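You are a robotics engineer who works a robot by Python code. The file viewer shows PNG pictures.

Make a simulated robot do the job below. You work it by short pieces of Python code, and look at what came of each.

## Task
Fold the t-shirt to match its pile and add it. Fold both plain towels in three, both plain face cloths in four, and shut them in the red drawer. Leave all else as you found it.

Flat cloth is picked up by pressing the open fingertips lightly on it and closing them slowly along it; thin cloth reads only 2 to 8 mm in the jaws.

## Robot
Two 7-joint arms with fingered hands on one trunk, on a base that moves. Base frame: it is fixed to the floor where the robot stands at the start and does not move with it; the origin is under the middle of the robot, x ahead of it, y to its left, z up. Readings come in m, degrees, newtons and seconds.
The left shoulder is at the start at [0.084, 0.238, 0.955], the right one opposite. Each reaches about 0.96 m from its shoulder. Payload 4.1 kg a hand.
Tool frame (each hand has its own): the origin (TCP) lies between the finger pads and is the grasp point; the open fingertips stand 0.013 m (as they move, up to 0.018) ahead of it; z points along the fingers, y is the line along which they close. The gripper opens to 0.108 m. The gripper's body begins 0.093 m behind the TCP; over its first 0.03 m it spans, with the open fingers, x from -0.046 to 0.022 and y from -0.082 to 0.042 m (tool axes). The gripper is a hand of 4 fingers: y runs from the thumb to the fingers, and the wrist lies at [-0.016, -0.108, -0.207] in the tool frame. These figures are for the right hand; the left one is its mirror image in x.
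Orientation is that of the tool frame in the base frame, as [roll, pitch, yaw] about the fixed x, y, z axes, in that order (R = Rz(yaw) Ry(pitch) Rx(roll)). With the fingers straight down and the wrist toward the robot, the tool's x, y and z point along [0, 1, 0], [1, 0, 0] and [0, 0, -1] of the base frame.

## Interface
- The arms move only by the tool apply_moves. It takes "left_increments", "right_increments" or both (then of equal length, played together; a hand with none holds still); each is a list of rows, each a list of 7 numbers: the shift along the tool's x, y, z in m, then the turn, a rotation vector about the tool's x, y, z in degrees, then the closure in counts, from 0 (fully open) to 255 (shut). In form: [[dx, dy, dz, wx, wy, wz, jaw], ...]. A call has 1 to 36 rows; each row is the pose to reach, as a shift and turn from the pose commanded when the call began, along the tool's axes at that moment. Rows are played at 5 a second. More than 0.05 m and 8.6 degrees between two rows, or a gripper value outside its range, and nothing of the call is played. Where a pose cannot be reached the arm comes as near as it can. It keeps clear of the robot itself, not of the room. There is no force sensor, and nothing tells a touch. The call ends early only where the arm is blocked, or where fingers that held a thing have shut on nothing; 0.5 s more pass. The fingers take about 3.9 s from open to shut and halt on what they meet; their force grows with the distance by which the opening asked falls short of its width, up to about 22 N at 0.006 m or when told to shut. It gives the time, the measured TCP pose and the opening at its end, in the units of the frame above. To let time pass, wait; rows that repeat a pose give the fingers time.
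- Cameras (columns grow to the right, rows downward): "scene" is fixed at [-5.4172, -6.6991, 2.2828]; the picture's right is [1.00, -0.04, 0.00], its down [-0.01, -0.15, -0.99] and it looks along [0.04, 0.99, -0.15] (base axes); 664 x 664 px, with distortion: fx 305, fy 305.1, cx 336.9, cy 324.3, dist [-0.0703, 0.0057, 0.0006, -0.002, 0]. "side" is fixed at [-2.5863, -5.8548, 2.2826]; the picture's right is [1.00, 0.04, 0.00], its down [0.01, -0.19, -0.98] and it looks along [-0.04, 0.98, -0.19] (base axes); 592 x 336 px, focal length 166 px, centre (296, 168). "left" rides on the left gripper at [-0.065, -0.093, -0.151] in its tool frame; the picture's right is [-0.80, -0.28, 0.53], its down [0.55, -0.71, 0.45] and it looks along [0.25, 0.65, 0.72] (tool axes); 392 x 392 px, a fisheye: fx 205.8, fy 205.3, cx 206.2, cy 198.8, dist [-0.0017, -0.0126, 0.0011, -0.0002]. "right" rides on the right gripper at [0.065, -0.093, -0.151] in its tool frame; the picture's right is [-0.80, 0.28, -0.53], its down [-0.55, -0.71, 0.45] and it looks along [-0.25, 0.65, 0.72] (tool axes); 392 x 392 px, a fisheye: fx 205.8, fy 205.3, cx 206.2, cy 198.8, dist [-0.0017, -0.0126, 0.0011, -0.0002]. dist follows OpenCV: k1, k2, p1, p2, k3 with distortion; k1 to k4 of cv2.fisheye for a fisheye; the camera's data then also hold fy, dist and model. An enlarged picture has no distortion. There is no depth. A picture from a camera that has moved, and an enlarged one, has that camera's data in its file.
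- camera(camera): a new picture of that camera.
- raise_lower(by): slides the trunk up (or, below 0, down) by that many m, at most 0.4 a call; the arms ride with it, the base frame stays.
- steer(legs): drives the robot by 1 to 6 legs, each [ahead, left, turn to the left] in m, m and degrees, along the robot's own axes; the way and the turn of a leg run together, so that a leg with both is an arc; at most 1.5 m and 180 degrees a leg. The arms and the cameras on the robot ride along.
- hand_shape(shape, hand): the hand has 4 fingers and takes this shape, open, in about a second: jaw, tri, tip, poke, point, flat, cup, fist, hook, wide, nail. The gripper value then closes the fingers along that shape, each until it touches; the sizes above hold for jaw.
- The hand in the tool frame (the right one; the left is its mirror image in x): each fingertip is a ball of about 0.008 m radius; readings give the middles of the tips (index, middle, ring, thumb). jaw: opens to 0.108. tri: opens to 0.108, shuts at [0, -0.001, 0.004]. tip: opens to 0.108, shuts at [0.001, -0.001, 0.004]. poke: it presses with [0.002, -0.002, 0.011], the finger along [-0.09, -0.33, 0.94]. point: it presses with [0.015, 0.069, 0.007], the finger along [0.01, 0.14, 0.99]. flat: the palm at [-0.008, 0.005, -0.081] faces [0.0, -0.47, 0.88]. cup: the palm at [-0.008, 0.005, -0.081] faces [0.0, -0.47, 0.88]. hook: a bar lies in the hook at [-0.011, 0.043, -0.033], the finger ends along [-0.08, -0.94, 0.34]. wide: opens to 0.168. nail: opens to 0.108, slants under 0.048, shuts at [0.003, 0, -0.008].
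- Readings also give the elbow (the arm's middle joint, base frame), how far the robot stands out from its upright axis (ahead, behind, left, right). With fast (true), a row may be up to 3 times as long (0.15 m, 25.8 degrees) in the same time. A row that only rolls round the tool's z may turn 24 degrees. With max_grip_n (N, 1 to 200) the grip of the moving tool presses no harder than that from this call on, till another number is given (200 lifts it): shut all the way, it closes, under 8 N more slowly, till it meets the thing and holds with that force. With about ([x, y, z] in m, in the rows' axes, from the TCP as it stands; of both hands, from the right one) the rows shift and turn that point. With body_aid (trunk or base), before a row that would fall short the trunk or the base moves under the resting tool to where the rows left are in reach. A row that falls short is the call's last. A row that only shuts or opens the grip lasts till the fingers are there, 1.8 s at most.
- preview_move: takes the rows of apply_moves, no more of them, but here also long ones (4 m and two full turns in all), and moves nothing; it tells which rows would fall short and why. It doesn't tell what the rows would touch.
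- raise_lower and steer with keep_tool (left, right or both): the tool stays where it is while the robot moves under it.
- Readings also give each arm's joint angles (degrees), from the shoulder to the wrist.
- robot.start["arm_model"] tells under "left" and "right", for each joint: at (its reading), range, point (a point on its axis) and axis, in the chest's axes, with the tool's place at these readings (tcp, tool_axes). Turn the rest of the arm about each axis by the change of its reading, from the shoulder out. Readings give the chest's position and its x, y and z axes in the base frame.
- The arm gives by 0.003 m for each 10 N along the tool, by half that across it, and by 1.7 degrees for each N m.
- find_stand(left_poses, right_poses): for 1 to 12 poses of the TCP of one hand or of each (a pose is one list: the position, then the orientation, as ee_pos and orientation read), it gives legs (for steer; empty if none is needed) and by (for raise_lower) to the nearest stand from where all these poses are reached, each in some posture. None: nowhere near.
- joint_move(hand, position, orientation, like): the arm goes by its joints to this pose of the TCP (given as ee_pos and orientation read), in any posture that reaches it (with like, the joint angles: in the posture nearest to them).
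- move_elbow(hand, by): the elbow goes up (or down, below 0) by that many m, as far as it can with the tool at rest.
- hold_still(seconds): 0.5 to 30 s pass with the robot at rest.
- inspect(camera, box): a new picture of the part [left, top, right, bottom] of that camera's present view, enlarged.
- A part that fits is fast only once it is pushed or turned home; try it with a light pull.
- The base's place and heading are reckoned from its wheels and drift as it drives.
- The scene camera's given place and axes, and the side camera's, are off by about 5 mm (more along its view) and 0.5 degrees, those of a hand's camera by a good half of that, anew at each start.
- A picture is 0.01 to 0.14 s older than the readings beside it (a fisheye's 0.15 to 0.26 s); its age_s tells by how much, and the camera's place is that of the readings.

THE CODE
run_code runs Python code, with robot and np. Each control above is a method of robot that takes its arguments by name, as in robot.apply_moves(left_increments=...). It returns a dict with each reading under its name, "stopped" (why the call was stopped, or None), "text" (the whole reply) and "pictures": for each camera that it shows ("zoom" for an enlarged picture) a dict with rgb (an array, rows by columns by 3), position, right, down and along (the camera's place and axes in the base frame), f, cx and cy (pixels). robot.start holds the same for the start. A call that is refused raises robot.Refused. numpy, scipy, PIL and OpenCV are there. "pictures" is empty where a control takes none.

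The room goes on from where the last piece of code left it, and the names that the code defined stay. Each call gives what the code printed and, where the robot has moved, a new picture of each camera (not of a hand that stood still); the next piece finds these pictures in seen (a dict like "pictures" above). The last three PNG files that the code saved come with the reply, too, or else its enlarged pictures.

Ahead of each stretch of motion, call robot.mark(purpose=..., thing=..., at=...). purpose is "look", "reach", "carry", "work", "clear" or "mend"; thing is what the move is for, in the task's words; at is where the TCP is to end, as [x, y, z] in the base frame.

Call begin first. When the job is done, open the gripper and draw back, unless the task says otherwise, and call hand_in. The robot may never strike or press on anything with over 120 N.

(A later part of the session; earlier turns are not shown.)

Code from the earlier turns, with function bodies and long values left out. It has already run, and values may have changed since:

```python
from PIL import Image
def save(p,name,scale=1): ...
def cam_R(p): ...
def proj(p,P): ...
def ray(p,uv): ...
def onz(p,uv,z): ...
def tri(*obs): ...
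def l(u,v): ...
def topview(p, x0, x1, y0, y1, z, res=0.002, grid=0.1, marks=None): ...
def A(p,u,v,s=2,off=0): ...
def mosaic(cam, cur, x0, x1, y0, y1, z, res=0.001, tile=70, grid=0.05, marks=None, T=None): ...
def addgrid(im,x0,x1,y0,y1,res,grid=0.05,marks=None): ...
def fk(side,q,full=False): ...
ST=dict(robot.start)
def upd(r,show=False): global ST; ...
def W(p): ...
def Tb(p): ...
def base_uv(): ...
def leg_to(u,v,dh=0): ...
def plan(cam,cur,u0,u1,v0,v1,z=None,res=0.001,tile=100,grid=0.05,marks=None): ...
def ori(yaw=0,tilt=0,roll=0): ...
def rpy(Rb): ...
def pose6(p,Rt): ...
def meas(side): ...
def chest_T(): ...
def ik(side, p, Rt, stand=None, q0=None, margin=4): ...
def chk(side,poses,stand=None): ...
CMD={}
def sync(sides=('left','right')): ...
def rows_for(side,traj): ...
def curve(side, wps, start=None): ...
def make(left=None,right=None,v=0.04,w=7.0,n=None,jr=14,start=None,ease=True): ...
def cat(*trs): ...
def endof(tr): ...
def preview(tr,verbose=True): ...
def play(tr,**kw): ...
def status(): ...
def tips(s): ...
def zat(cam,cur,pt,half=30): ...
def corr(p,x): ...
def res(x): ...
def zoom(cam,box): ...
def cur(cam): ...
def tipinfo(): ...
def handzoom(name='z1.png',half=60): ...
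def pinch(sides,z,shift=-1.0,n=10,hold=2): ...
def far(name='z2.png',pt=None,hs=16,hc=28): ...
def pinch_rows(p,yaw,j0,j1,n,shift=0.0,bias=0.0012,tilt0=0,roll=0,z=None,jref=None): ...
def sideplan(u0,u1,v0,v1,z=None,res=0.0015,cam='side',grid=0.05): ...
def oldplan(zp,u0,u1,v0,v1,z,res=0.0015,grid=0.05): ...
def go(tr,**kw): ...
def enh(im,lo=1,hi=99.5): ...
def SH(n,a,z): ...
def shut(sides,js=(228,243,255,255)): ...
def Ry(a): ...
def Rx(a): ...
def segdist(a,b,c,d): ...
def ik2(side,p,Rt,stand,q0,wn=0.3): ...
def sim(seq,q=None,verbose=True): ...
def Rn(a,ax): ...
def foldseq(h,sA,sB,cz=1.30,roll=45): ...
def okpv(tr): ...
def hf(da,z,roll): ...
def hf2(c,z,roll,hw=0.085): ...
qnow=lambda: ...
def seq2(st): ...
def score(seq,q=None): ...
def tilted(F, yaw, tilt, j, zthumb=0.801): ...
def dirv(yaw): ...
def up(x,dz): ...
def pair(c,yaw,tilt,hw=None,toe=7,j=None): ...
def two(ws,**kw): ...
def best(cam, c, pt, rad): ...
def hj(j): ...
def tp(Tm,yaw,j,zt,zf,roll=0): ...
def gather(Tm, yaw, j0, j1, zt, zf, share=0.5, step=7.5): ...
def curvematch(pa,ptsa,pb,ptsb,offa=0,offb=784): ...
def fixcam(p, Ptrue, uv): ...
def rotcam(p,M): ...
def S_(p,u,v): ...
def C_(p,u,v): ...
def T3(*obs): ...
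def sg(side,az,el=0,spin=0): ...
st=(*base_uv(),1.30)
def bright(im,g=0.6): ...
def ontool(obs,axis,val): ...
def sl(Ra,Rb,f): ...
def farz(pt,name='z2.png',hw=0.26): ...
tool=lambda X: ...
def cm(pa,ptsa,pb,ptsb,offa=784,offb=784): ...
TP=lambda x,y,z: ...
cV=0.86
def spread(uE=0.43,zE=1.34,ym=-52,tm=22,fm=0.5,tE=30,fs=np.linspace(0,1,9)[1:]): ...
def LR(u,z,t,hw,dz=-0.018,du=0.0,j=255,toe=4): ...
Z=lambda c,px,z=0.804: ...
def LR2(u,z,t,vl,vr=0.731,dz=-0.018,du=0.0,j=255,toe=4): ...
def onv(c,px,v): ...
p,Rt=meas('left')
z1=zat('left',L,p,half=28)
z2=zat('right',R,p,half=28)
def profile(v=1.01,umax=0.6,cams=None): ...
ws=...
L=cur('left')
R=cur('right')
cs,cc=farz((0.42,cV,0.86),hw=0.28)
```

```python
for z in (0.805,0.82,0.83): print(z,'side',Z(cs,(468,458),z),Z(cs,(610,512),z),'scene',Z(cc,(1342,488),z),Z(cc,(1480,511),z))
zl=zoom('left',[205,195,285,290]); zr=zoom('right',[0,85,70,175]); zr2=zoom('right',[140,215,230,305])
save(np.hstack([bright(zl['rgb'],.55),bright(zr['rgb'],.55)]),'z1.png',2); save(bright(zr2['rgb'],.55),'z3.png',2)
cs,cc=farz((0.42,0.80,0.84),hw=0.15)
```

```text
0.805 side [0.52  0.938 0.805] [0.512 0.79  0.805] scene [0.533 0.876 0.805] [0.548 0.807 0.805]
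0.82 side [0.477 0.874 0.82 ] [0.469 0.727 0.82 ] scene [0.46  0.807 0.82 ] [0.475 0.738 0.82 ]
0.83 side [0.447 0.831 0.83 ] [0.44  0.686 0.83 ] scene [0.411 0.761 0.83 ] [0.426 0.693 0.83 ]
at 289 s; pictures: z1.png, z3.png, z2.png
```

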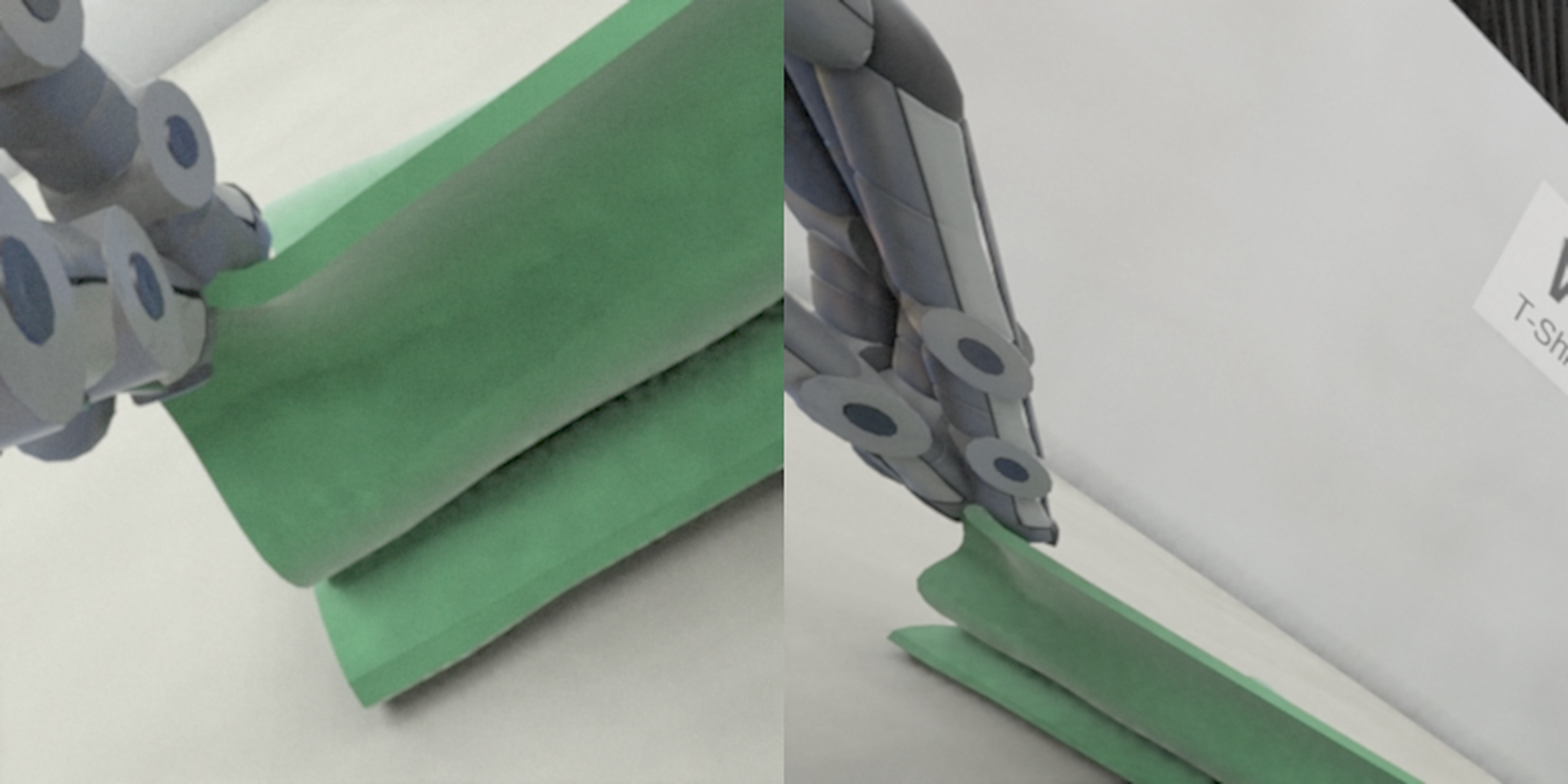

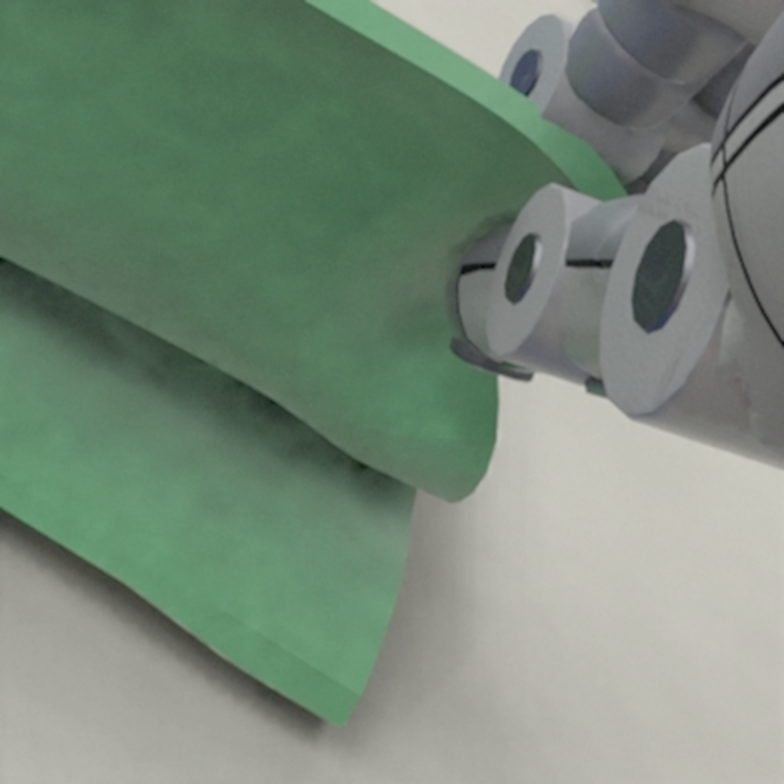

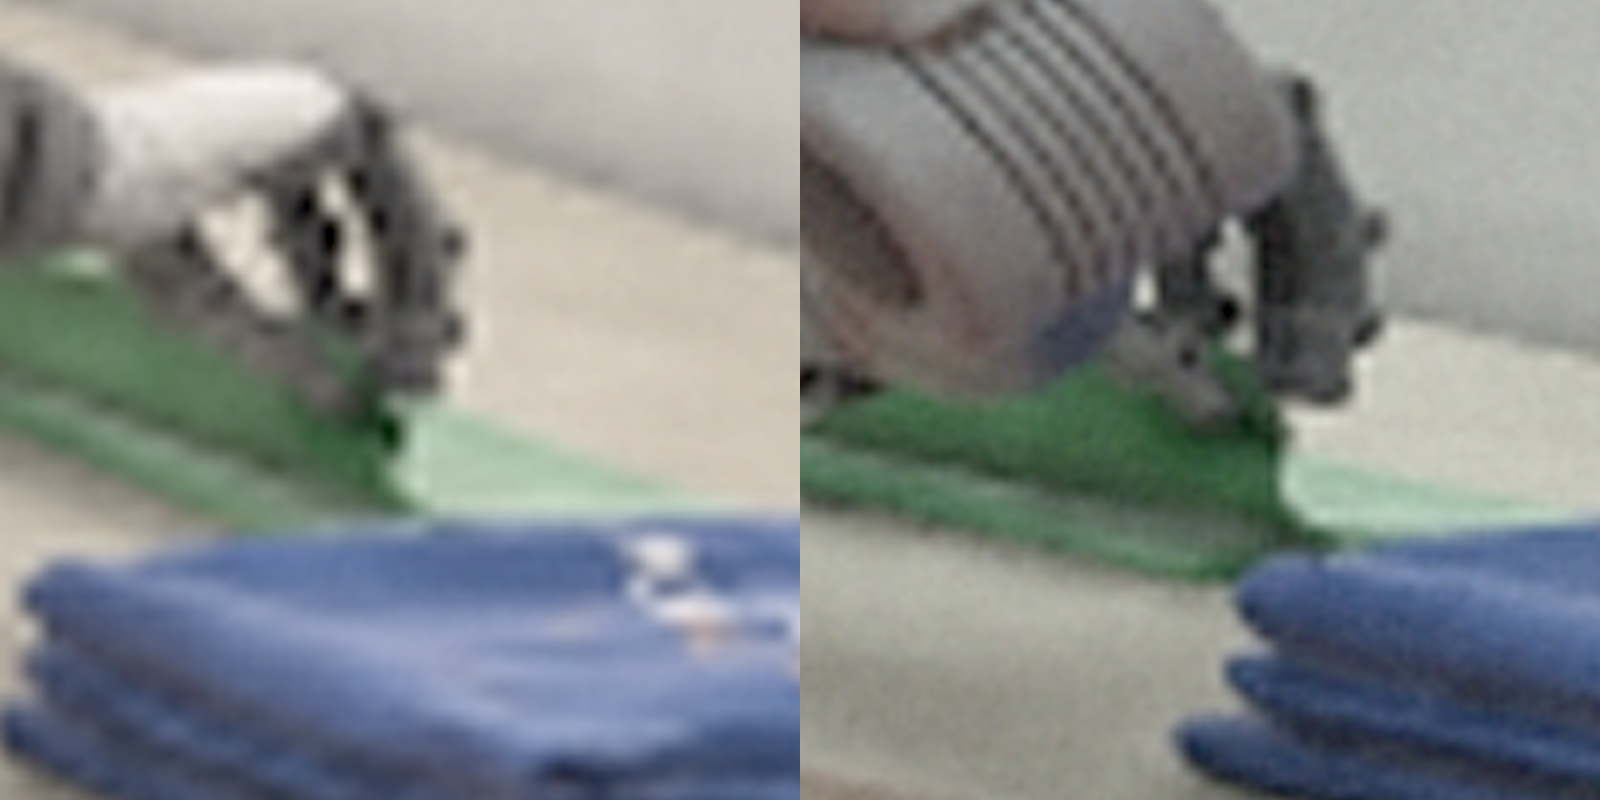

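```python
print('tip',T3(A(zl,212,292),A(zr,968,512,off=784)))
print('bulge',T3(A(zl,305,585),A(zr,935,608,off=784)),T3(A(zl,260,545),A(zr,917,582,off=784)))
print('fold1',T3(A(zl,365,708),A(zr,887,638,off=784)))
for z in (0.815,0.82,0.825,0.83): print(z,'far edge L',Z(*A(zl,275,205),z),Z(*A(zl,380,150),z),Z(*A(zl,480,103),z),'R',Z(*A(zr,1250,676,off=784),z),'| side',Z(cs,(420,403),z),Z(cs,(690,493),z),'scene',Z(cc,(1290,452),z),Z(cc,(1560,507),z))
```

```text
tip (array([0.346, 0.994, 0.865]), [0.0004, 0.0004])
bulge (array([0.359, 1.011, 0.821]), [0.0012, 0.0012]) (array([0.355, 1.012, 0.83 ]), [0.0002, 0.0002])
fold1 (array([0.354, 1.013, 0.805]), [0.0012, 0.0012])
0.815 far edge L [0.52  1.007 0.815] [0.511 0.979 0.815] [0.5   0.954 0.815] R [0.517 1.027 0.815] | side [0.497 0.902 0.815] [0.5   0.769 0.815] scene [0.496 0.841 0.815] [0.498 0.755 0.815]
0.82 far edge L [0.505 1.005 0.82 ] [0.496 0.978 0.82 ] [0.485 0.954 0.82 ] R [0.502 1.016 0.82 ] | side [0.482 0.881 0.82 ] [0.486 0.748 0.82 ] scene [0.471 0.818 0.82 ] [0.473 0.732 0.82 ]
0.825 far edge L [0.489 1.003 0.825] [0.48  0.977 0.825] [0.47  0.954 0.825] R [0.486 1.005 0.825] | side [0.467 0.86  0.825] [0.471 0.727 0.825] scene [0.447 0.795 0.825] [0.449 0.71  0.825]
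0.83 far edge L [0.473 1.    0.83 ] [0.465 0.976 0.83 ] [0.455 0.954 0.83 ] R [0.471 0.994 0.83 ] | side [0.453 0.838 0.83 ] [0.456 0.706 0.83 ] scene [0.422 0.772 0.83 ] [0.424 0.687 0.83 ]
at 289 s; pictures: none, as the robot has not moved
```

```python
ws=[LR2(0.39,0.925,32,1.004,dz=-0.008,du=0.006),LR2(0.44,0.968,24,1.003,dz=-0.013,du=0.002),LR2(0.50,0.982,18,1.002,dz=-0.016,du=-0.003),LR2(0.548,0.962,14,1.002,dz=-0.016,du=-0.006),
    LR2(0.510,0.958,18,1.002,dz=-0.016,du=-0.005),LR2(0.446,0.942,25,1.003,dz=-0.014,du=0.0),LR2(0.398,0.903,33,1.005,dz=-0.009,du=0.005),LR2(0.360,0.856,41,1.006,dz=-0.003,du=0.008)]
robot.mark(purpose='mend',thing='green towel',at=[float(x) for x in W([0.355,cV,0.84])])
r=go(two(ws,v=0.022))
L=cur('left'); R=cur('right')
zl=zoom('left',[205,195,285,290]); zr=zoom('right',[0,85,70,175]); zr2=zoom('right',[140,215,230,305])
save(np.hstack([bright(zl['rgb'],.55),bright(zr['rgb'],.55)]),'z1.png',2); save(bright(zr2['rgb'],.55),'z3.png',2)
cs,cc=farz((0.42,0.86,0.84),hw=0.22)
```

```text
left t=295 [0.3593 1.0071 0.8558] err [-0.0007  0.0011 -0.0002] 0.2deg gap 0.0 q [ 35.  44. -80.  91. -47. -58. 119.] elb [-0.02  1.3   1.07]
right t=295 [0.3671 0.7301 0.8527] err [-0.0009 -0.0009 -0.0003] 0.3deg gap 0.0 q [ 23.  30. -60.  87. -52. -49. 101.] elb [-0.06  0.44  0.99]
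at 295 s; pictures: scene, right, left, side, z1.png, z3.png, z2.png
```

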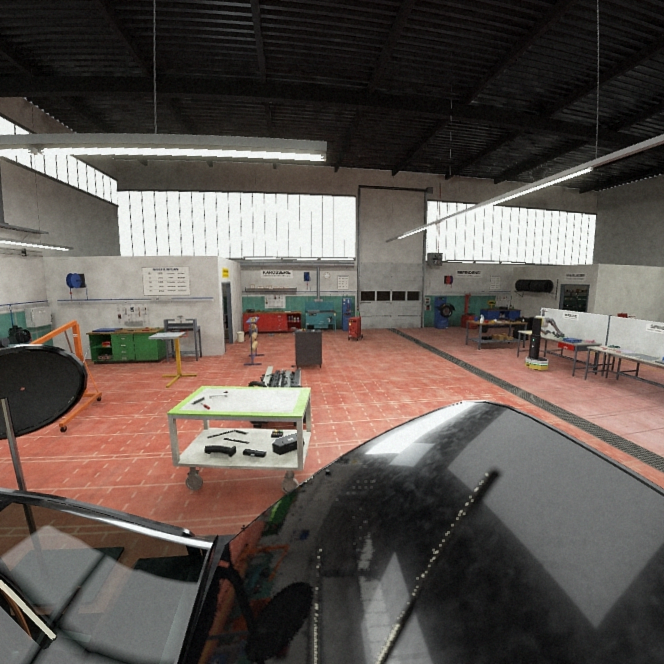

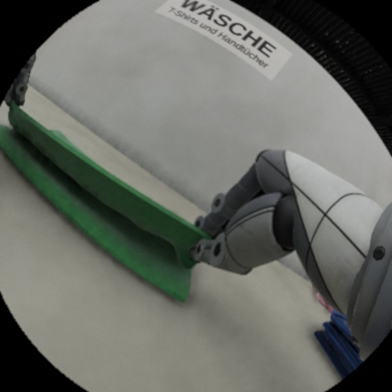

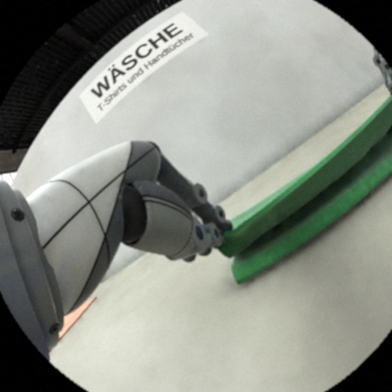

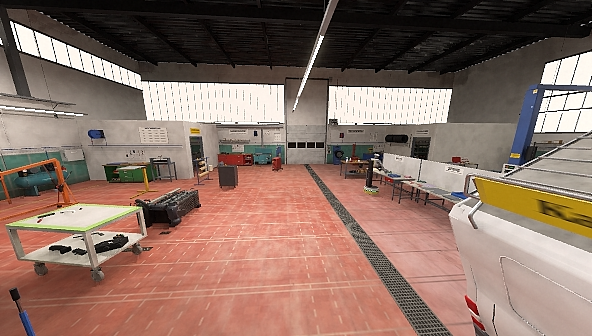

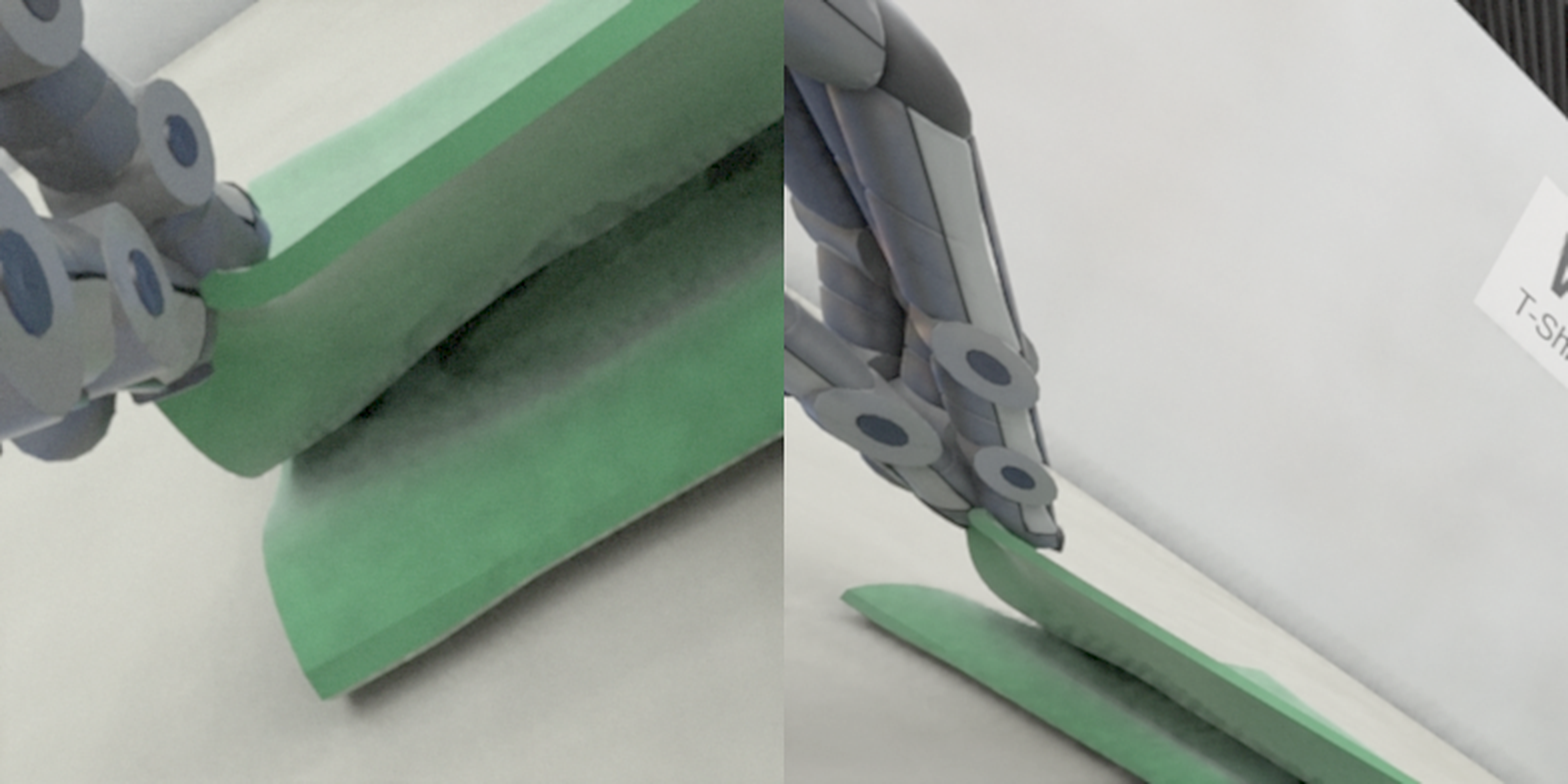

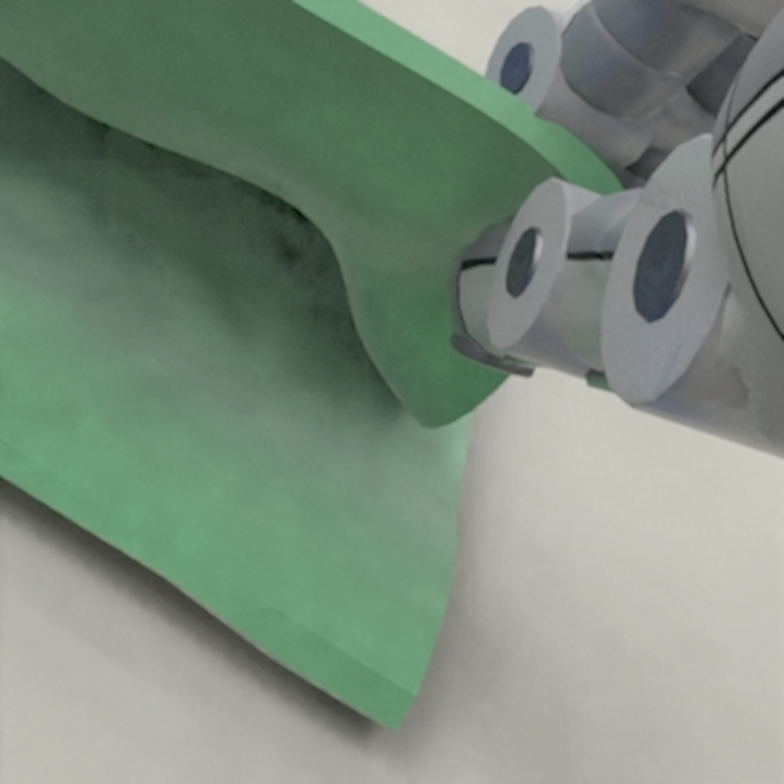

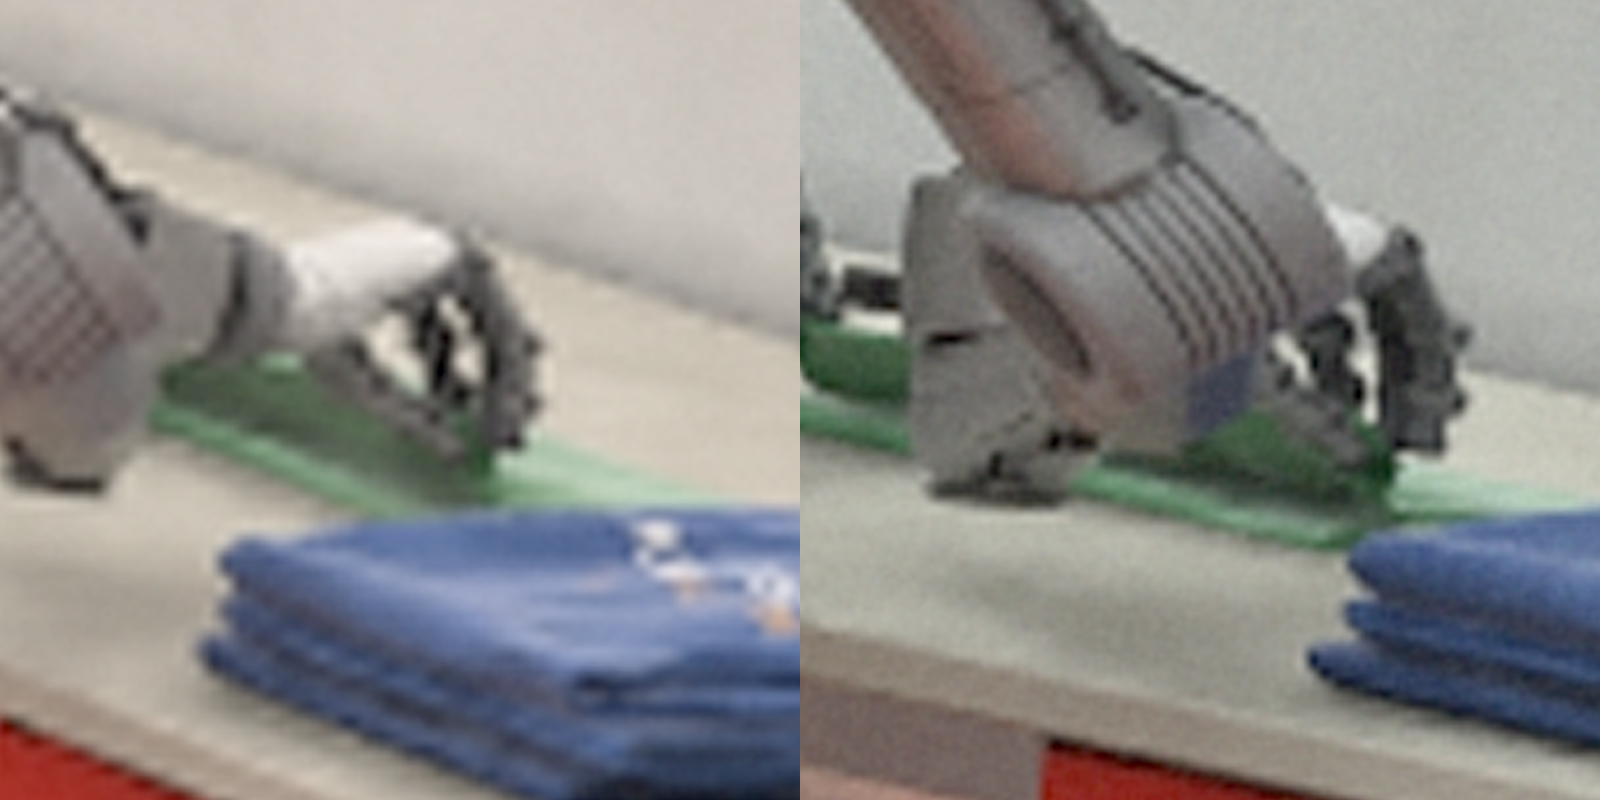

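```python
robot.mark(purpose='work',thing='green towel',at=[float(x) for x in W([0.35,cV,0.836])])
t1=two([LR2(0.347,0.836,41,1.007,dz=0.001,du=0.009)],v=0.01)
r=go(t1)
robot.mark(purpose='clear',thing='green towel',at=[float(x) for x in W([0.30,cV,1.0])])
ws=[LR2(0.350,0.840,40,1.007,dz=0.001,du=0.009,j=225),LR2(0.345,0.844,38,1.008,dz=0.001,du=0.006,j=195),LR2(0.315,0.858,34,1.012,0.727,dz=0,du=0,j=175),LR2(0.30,0.92,22,1.015,0.72,dz=0,j=160),LR2(0.33,1.02,5,1.015,0.71,dz=0,j=150)]
r=go(two(ws,v=0.035,jr=12))
L=cur('left'); R=cur('right')
save(np.hstack([plan('left',L,0.28,0.58,0.66,1.06,z=0.815,res=0.0005),plan('right',R,0.28,0.58,0.66,1.06,z=0.815,res=0.0005)]),'z3.png')
cs,cc=farz((0.42,0.86,0.84),hw=0.22)
```

```text
left t=296 [0.3474 1.0078 0.8355] err [ 0.0004  0.0008 -0.0005] 0.3deg gap 0.0 q [ 34.  43. -82.  89. -50. -58. 122.] elb [-0.02  1.3   1.06]
right t=296 [0.3546 0.7307 0.837 ] err [-0.0014 -0.0003  0.    ] 0.2deg gap 0.0 q [ 22.  30. -61.  86. -54. -49. 104.] elb [-0.07  0.44  0.99]
left t=300 [0.3309 1.0165 1.0197] err [ 0.0009  0.0015 -0.0003] 0.2deg gap 0.0434 q [ 62.  60. -77. 124.  30. -70.  85.] elb [0.05 1.34 1.25]
right t=300 [0.3306 0.7091 1.0199] err [ 0.0006 -0.0009 -0.0001] 0.4deg gap 0.0421 q [ 43.  41. -50. 121.  23. -89.  66.] elb [0.04 0.4  1.11]
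at 300 s; pictures: scene, right, left, side, z3.png, z2.png
```

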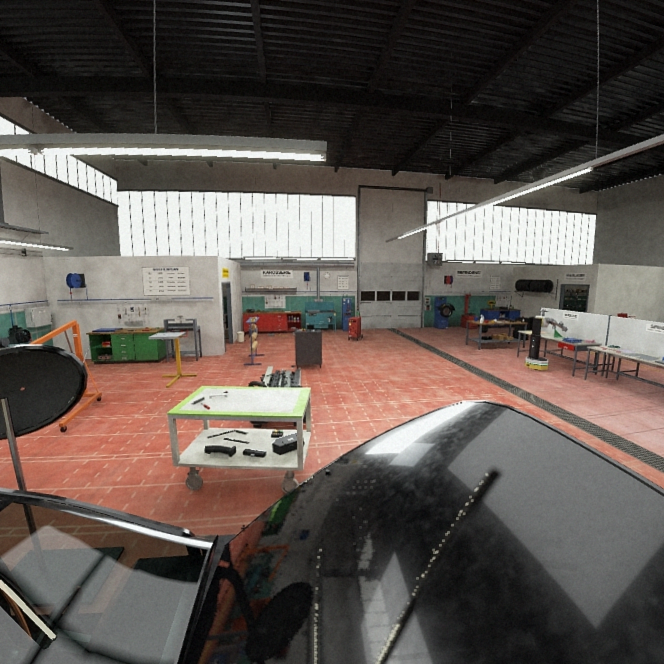

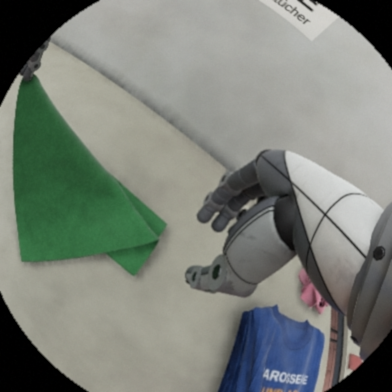

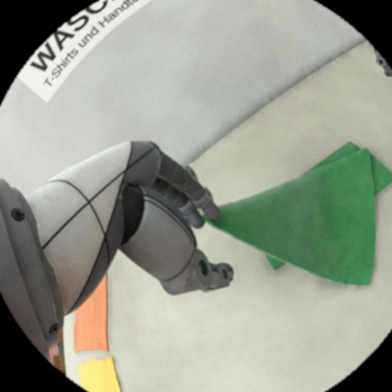

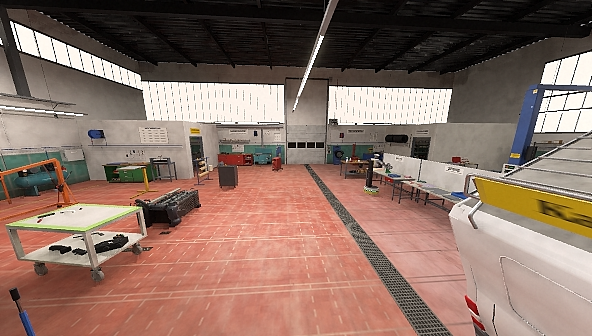

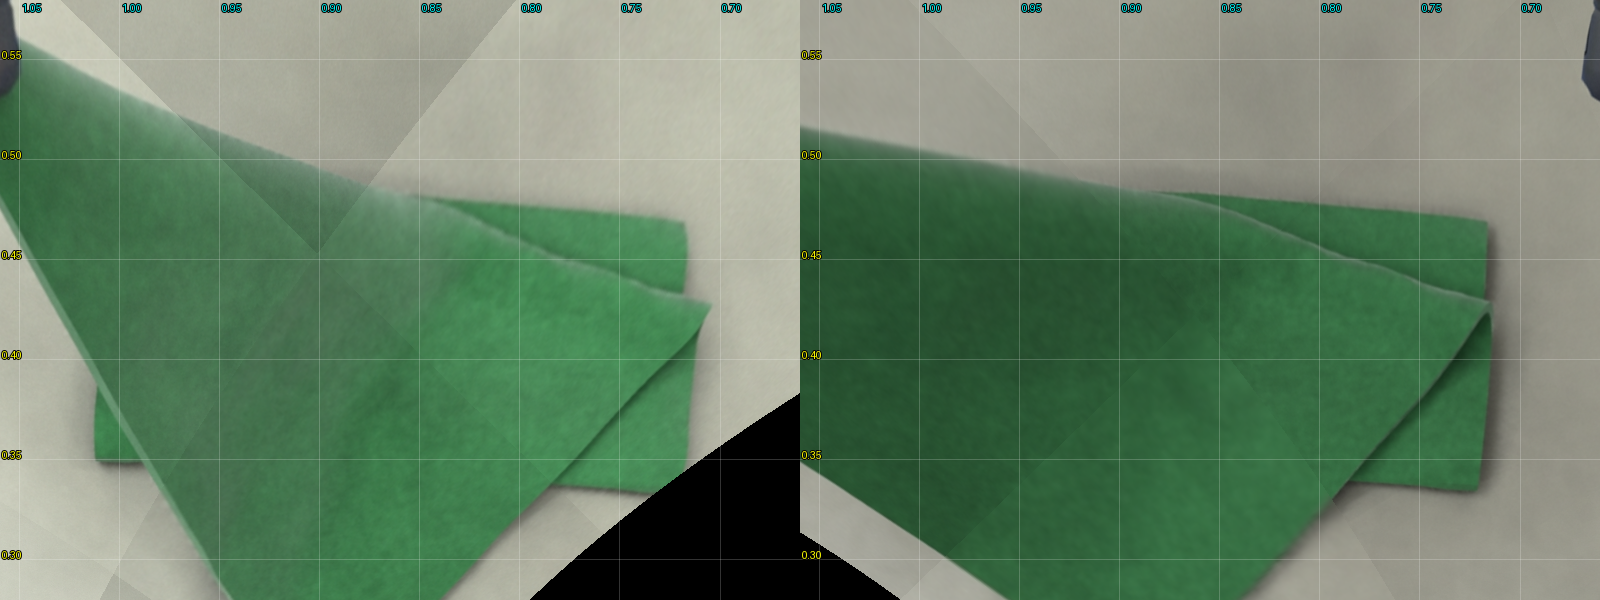

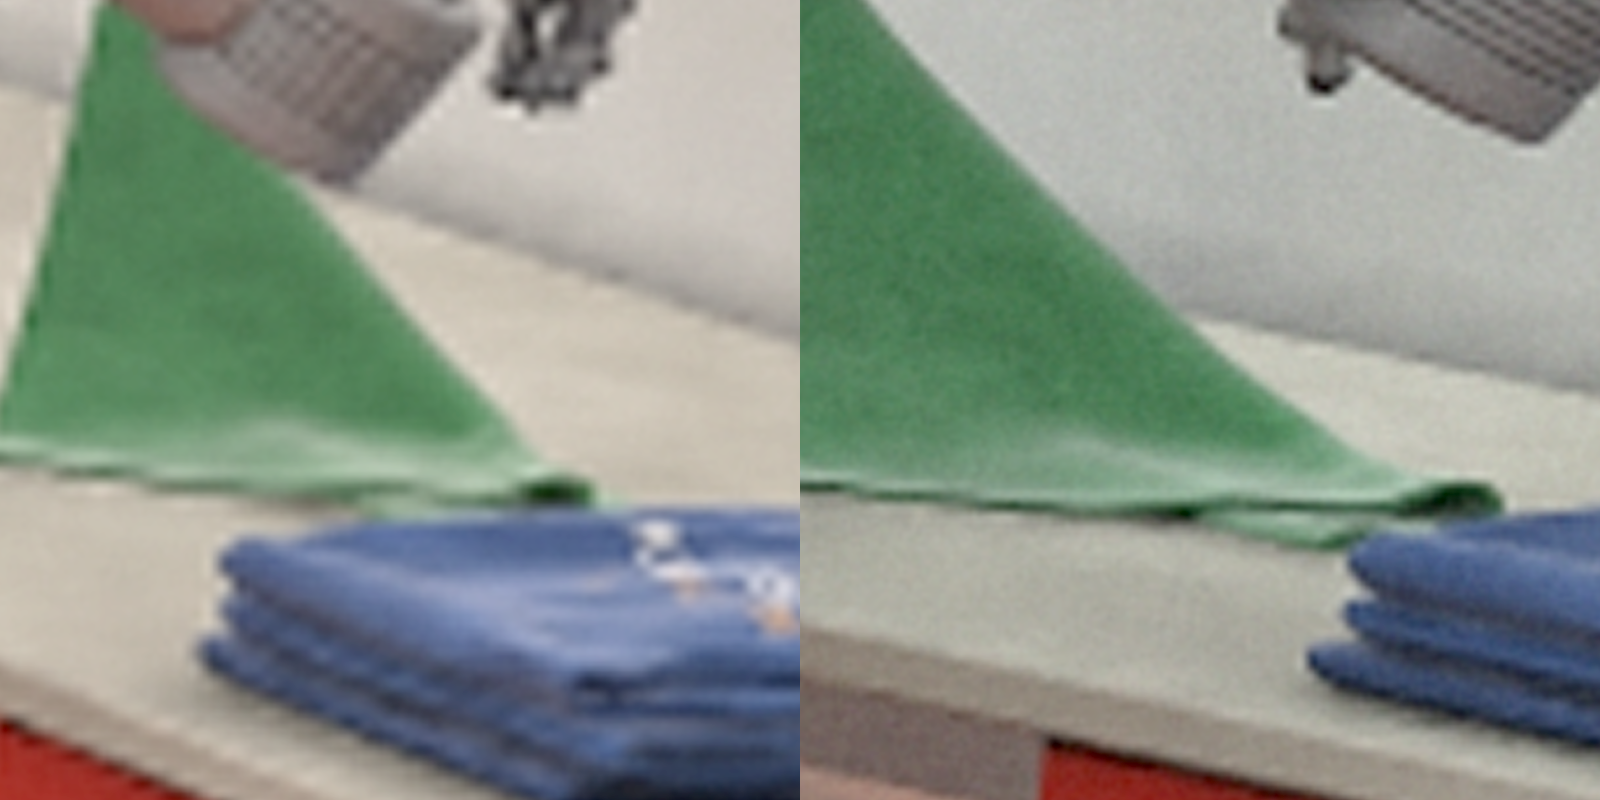

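```python
L=cur('left'); R=cur('right')
zl=zoom('left',[290,190,392,300]); zr=zoom('right',[0,170,110,280])
save(np.hstack([bright(zl['rgb'],.6),bright(zr['rgb'],.6)]),'z1.png',2)
z1=zoom('left',[185,190,240,245]); z2=zoom('right',[5,50,60,105]); save(np.hstack([bright(z1['rgb'],.5),bright(z2['rgb'],.5)]),'z3.png',2)
cs,cc=farz((0.33,0.90,0.88),hw=0.24); print(ST['left_fingertips'])
```

```text
[[-0.0077, 0.029, 0.0043], [0.0097, 0.0307, 0.0038], [0.0286, 0.0304, -0.0001], [0.0031, -0.0299, 0.0037]]
at 300 s; pictures: z1.png, z3.png, z2.png
```

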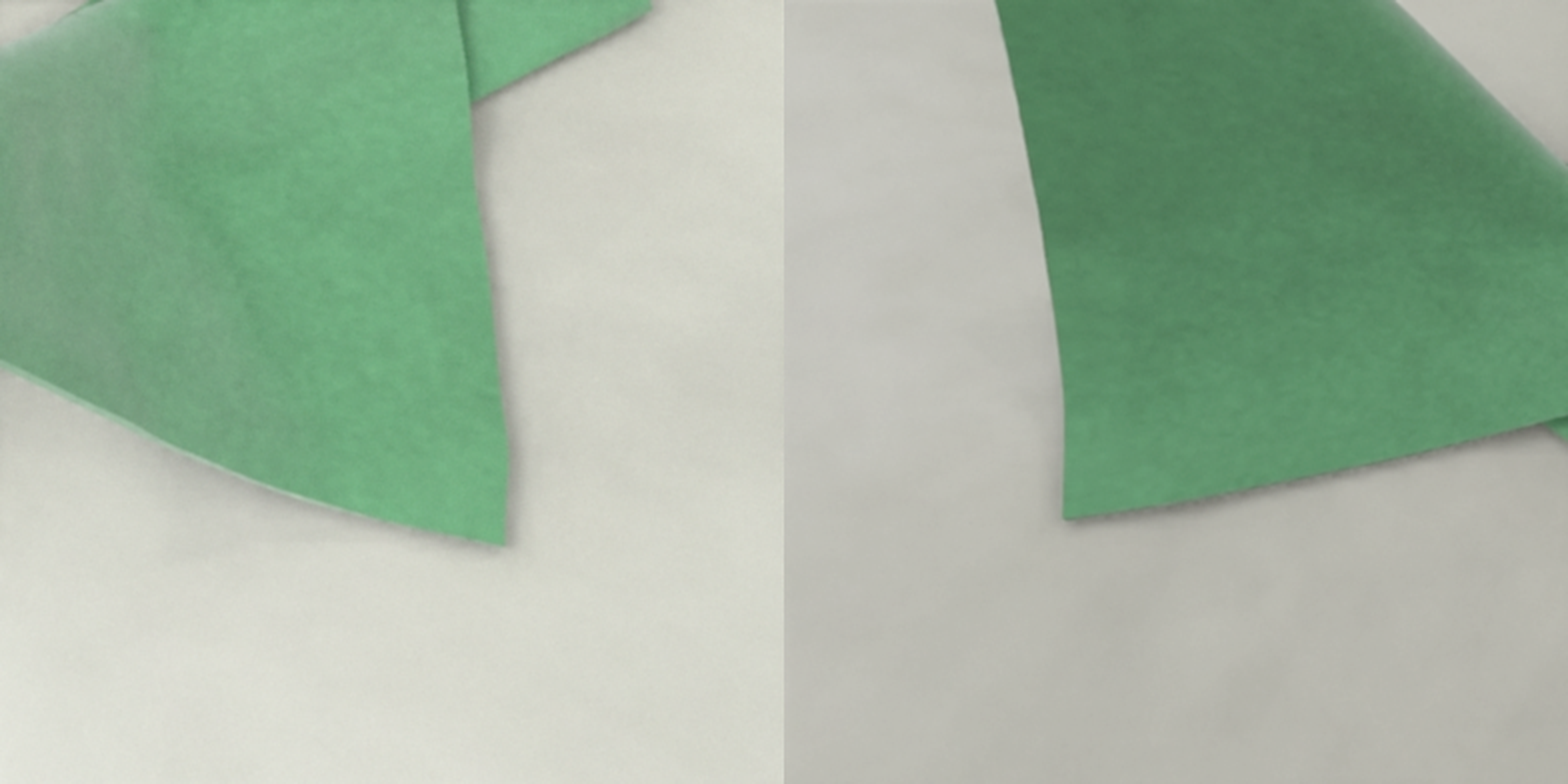

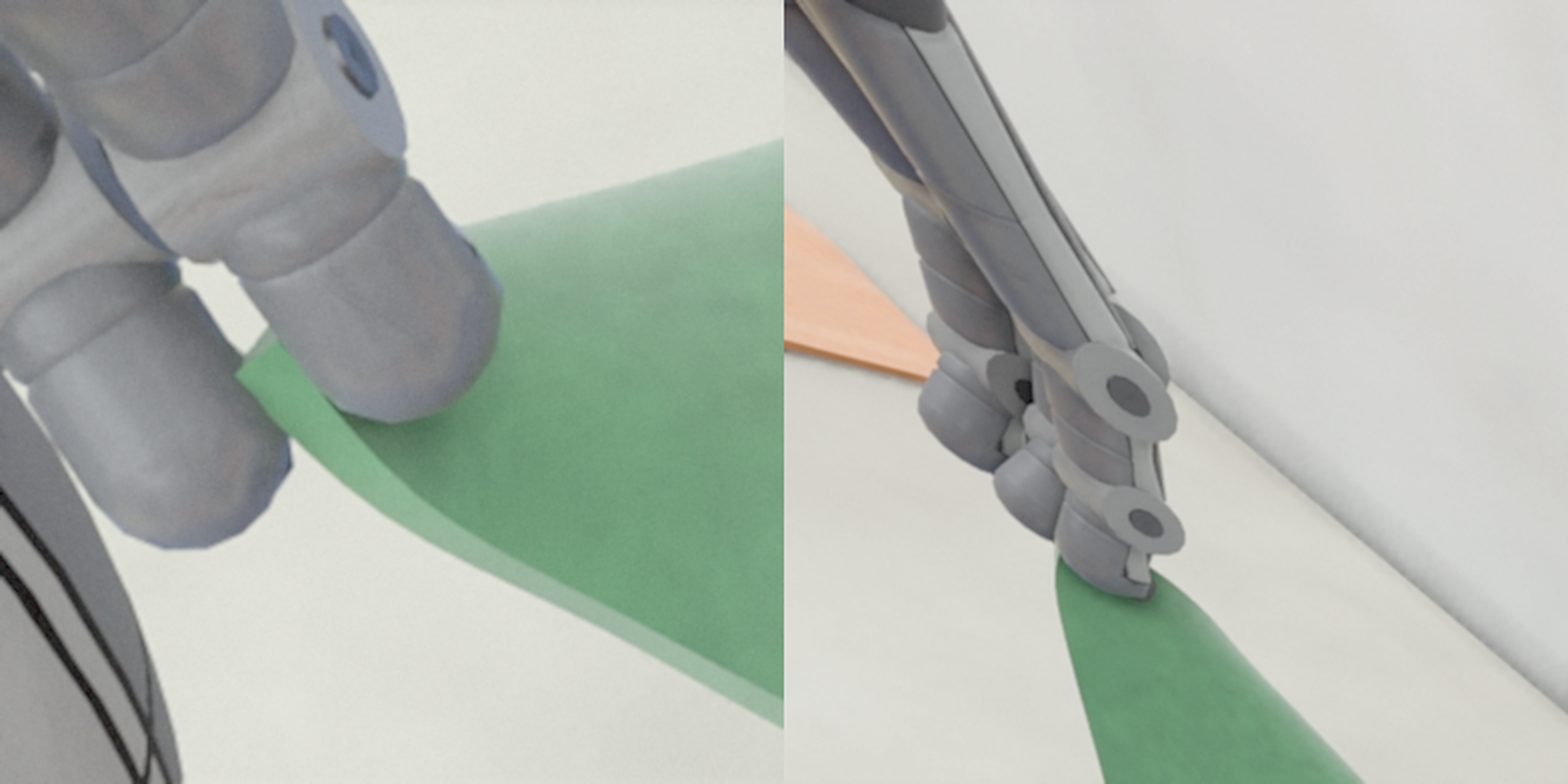

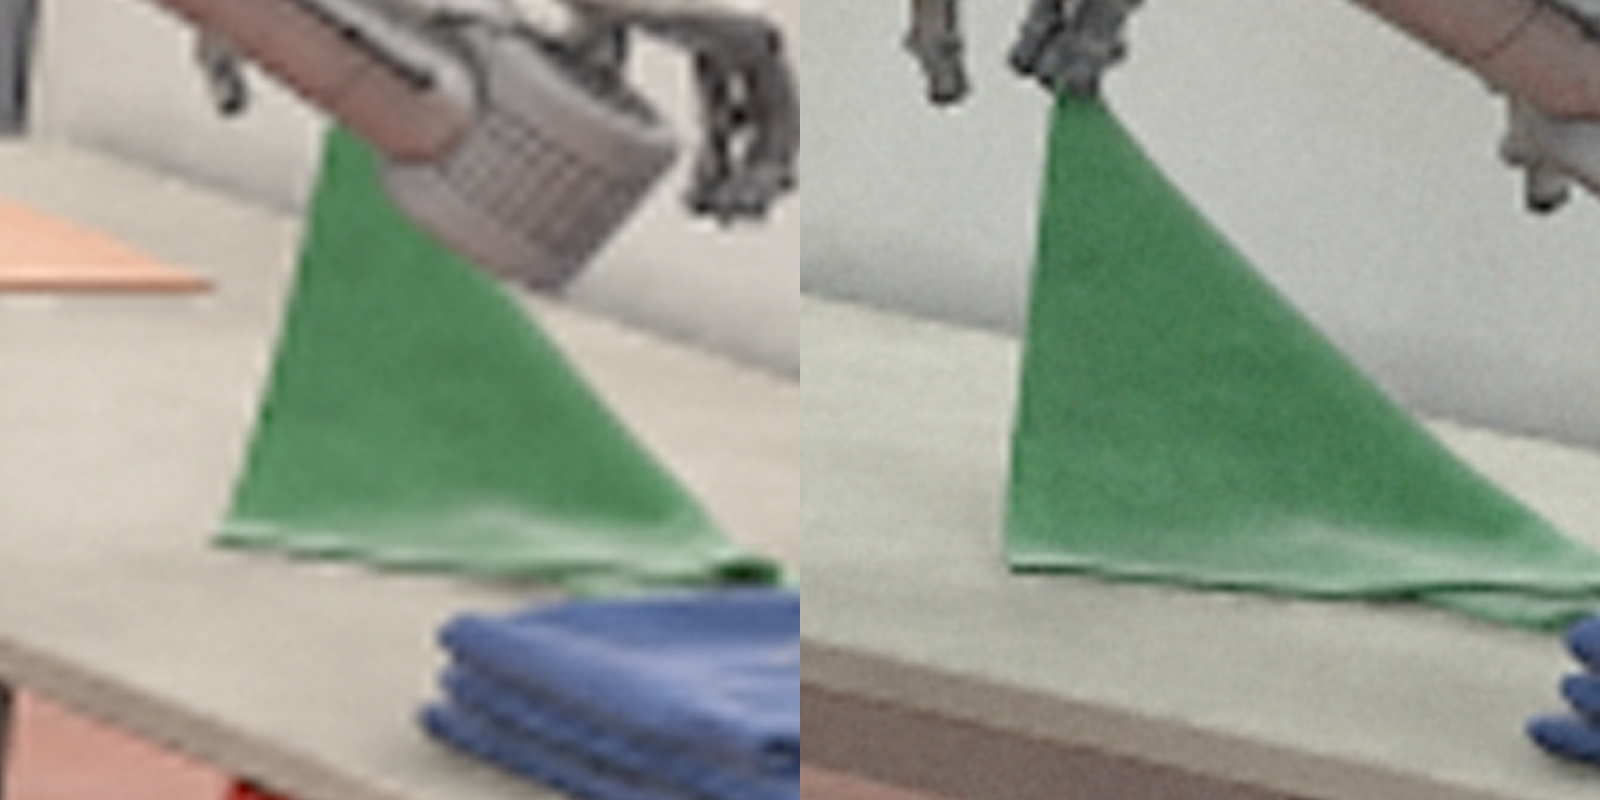

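```python
p,Rt=meas('right')
print('corner',T3(A(zl,505,545),A(zr,1063,519,off=784)))
cm(zl,[(420,527),(340,508),(250,478),(150,435),(10,368)],zr,[(1063,519),(1065,410),(1045,250),(997,0)],offa=0)
print('long edge'); cm(zl,[(508,450),(495,330),(480,200),(470,105)],zr,[(1063,519),(1300,480),(1545,422)],offa=0)
print(tips('left'))
```

```text
corner (array([0.229, 0.893, 0.811]), [0.0011, 0.0011])
(420, 527) [1064.  477.] [0.24  0.906 0.807] [0.0001, 0.0001] [ 0.205 -0.093  0.204]
(340, 508) [1065.  427.] [0.253 0.921 0.809] [0.0001, 0.0001] [ 0.218 -0.079  0.204]
(250, 478) [1058.  353.] [0.269 0.938 0.825] [0.0001, 0.0001] [ 0.234 -0.06   0.189]
(150, 435) [1045.  254.] [0.288 0.956 0.855] [0.0, 0.0] [ 0.25  -0.038  0.161]
(10, 368) [1014.   91.] [0.312 0.978 0.905] [0.0001, 0.0001] [ 0.27  -0.008  0.113]
long edge
(508, 450) [1165.  502.] [0.246 0.873 0.818] [0.0001, 0.0001] [ 0.171 -0.088  0.194]
(495, 330) [1312.  477.] [0.275 0.845 0.813] [0.0001, 0.0001] [ 0.141 -0.063  0.202]
(480, 200) [1446.  445.] [0.309 0.813 0.816] [0.0001, 0.0001] [ 0.106 -0.031  0.202]
(470, 105) [1535.  424.] [0.336 0.788 0.819] [0.0, 0.0] [ 0.079 -0.006  0.2  ]
[[0.3596 1.0067 1.0179]
 [0.3624 1.0239 1.0186]
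 [0.3632 1.0428 1.0225]
 [0.3017 1.0217 1.0134]]
at 300 s; pictures: none, as the robot has not moved
```

```python
Cn=np.array([0.229,0.893])
for yaw in (0,-15,-30,-45):
    Tm=Cn+np.array([0.019,0.0]); w=tp(Tm,yaw,118,0.8025,0.804)
    print(yaw,w[0].round(3)); sim([(st,CMD['left'],(w[0]+[0,-0.03,0.08],w[1])),(st,CMD['left'],w[:2])],q=qnow())
    print('   cam',(w[0]+w[1]@[0.065,-0.093,-0.151]).round(3),okpv(make(right=[(w[0]+[0,-0.03,0.07],w[1],118),w])))
```

```text
0 [0.285 0.893 0.814]
 L e0.000 [ 59  59 -75 123  30 -71  84] elb[0.05 1.34 1.24] R e0.000 [ 44  21 -69 105   9 -91  82] elb[0.06 0.53 1.05] d=0.19
 L e0.000 [ 58  58 -72 123  30 -72  82] elb[0.05 1.34 1.23] R e0.000 [ 41  15 -74  91   4 -81  85] elb[0.04 0.56 1.02] d=0.21
   cam [0.187 0.958 0.962] (True, 'every row is in reach\nright ')
-15 [0.284 0.883 0.814]
 L e0.000 [ 59  59 -75 123  30 -71  84] elb[0.05 1.34 1.24] R e0.000 [  43   17  -68  102    7 -101   92] elb[0.06 0.55 1.04] d=0.19
 L e0.000 [ 58  58 -72 123  30 -72  82] elb[0.05 1.34 1.23] R e0.000 [ 41  12 -73  89   3 -91  96] elb[0.04 0.58 1.02] d=0.21
   cam [0.206 0.972 0.962] (True, 'every row is in reach\nright ')
-30 [0.28  0.875 0.814]
 L e0.000 [ 59  59 -75 123  30 -71  84] elb[0.05 1.34 1.24] R e0.000 [  44   14  -68  100    9 -110  104] elb[0.06 0.57 1.04] d=0.18
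 L e0.000 [ 58  58 -72 123  30 -72  82] elb[0.05 1.34 1.23] R e0.000 [  42    9  -74   86    6 -100  109] elb[0.05 0.6  1.02] d=0.19
   cam [0.227 0.98  0.962] (True, 'every row is in reach\nright ')
-45 [0.274 0.867 0.814]
 L e0.000 [ 59  59 -75 123  30 -71  84] elb[0.05 1.34 1.24] R e0.000 [  63   19  -86  101   37 -111  139] elb[0.13 0.57 1.14] d=0.16
 L e0.000 [ 58  58 -72 123  30 -72  82] elb[0.05 1.34 1.23] R e0.000 [  58   11  -90   87   31 -104  138] elb[0.11 0.61 1.1 ] d=0.18
   cam [0.251 0.982 0.962] (True, 'every row is in reach\nright ')
at 300 s; pictures: scene, side
```

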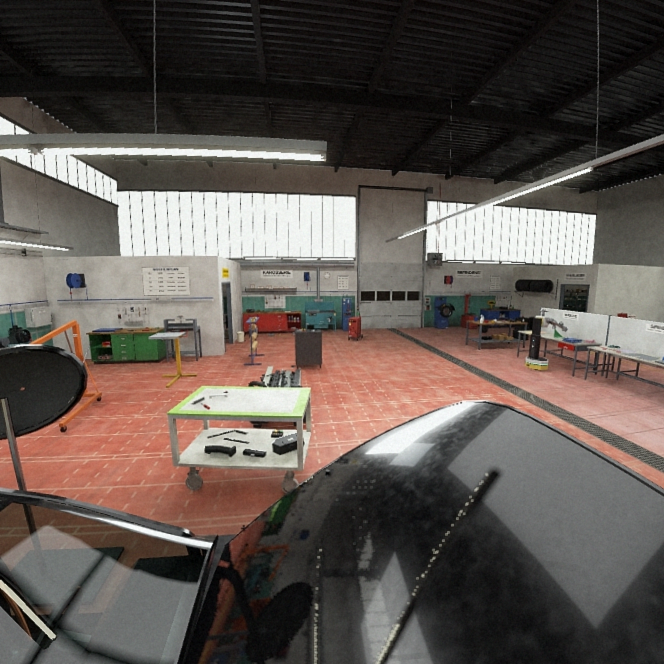

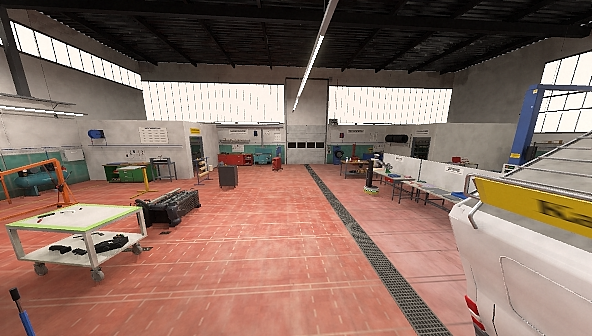

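```python
Tm=Cn+np.array([0.021,0.001]); yaw=-28; w=tp(Tm,yaw,120,0.8015,0.803)
robot.mark(purpose='mend',thing='green towel',at=[float(x) for x in W(w[0])])
t1=make(right=[(w[0]+[0.0,-0.06,0.09],sl(CMD['right'][1],w[1],0.6),125),(w[0]+[0,-0.005,0.025],w[1],120),w],v=0.035)
r=go(t1); tipinfo()
R=cur('right'); zr=zat('right',R,w[0],half=70); save(bright(zr['rgb'],.6),'z1.png',2)
```

```text
left t=303 [0.3303 1.0167 1.0199] err [ 0.0003  0.0017 -0.0001] 0.2deg gap 0.0437 q [ 62.  60. -77. 123.  30. -70.  85.] elb [0.05 1.34 1.25]
right t=303 [0.2814 0.8757 0.8153] err [-0.0008 -0.0011  0.0018] 0.4deg gap 0.0556 q [ 38.   7. -67.  84.  -1. -99. 100.] elb [0.02 0.61 1.  ]
left tips z [1.0108 1.0099 1.0147 1.0056] tool [ 0.0288  0.0036  0.0289  0.0046  0.0304 -0.0001 -0.0299  0.0037]
right tips z [0.8041 0.8054 0.8086 0.8032] tool [ 0.036   0.0043  0.0362  0.0031  0.0363  0.     -0.0348  0.003 ]
at 303 s; pictures: scene, right, side, z1.png
```

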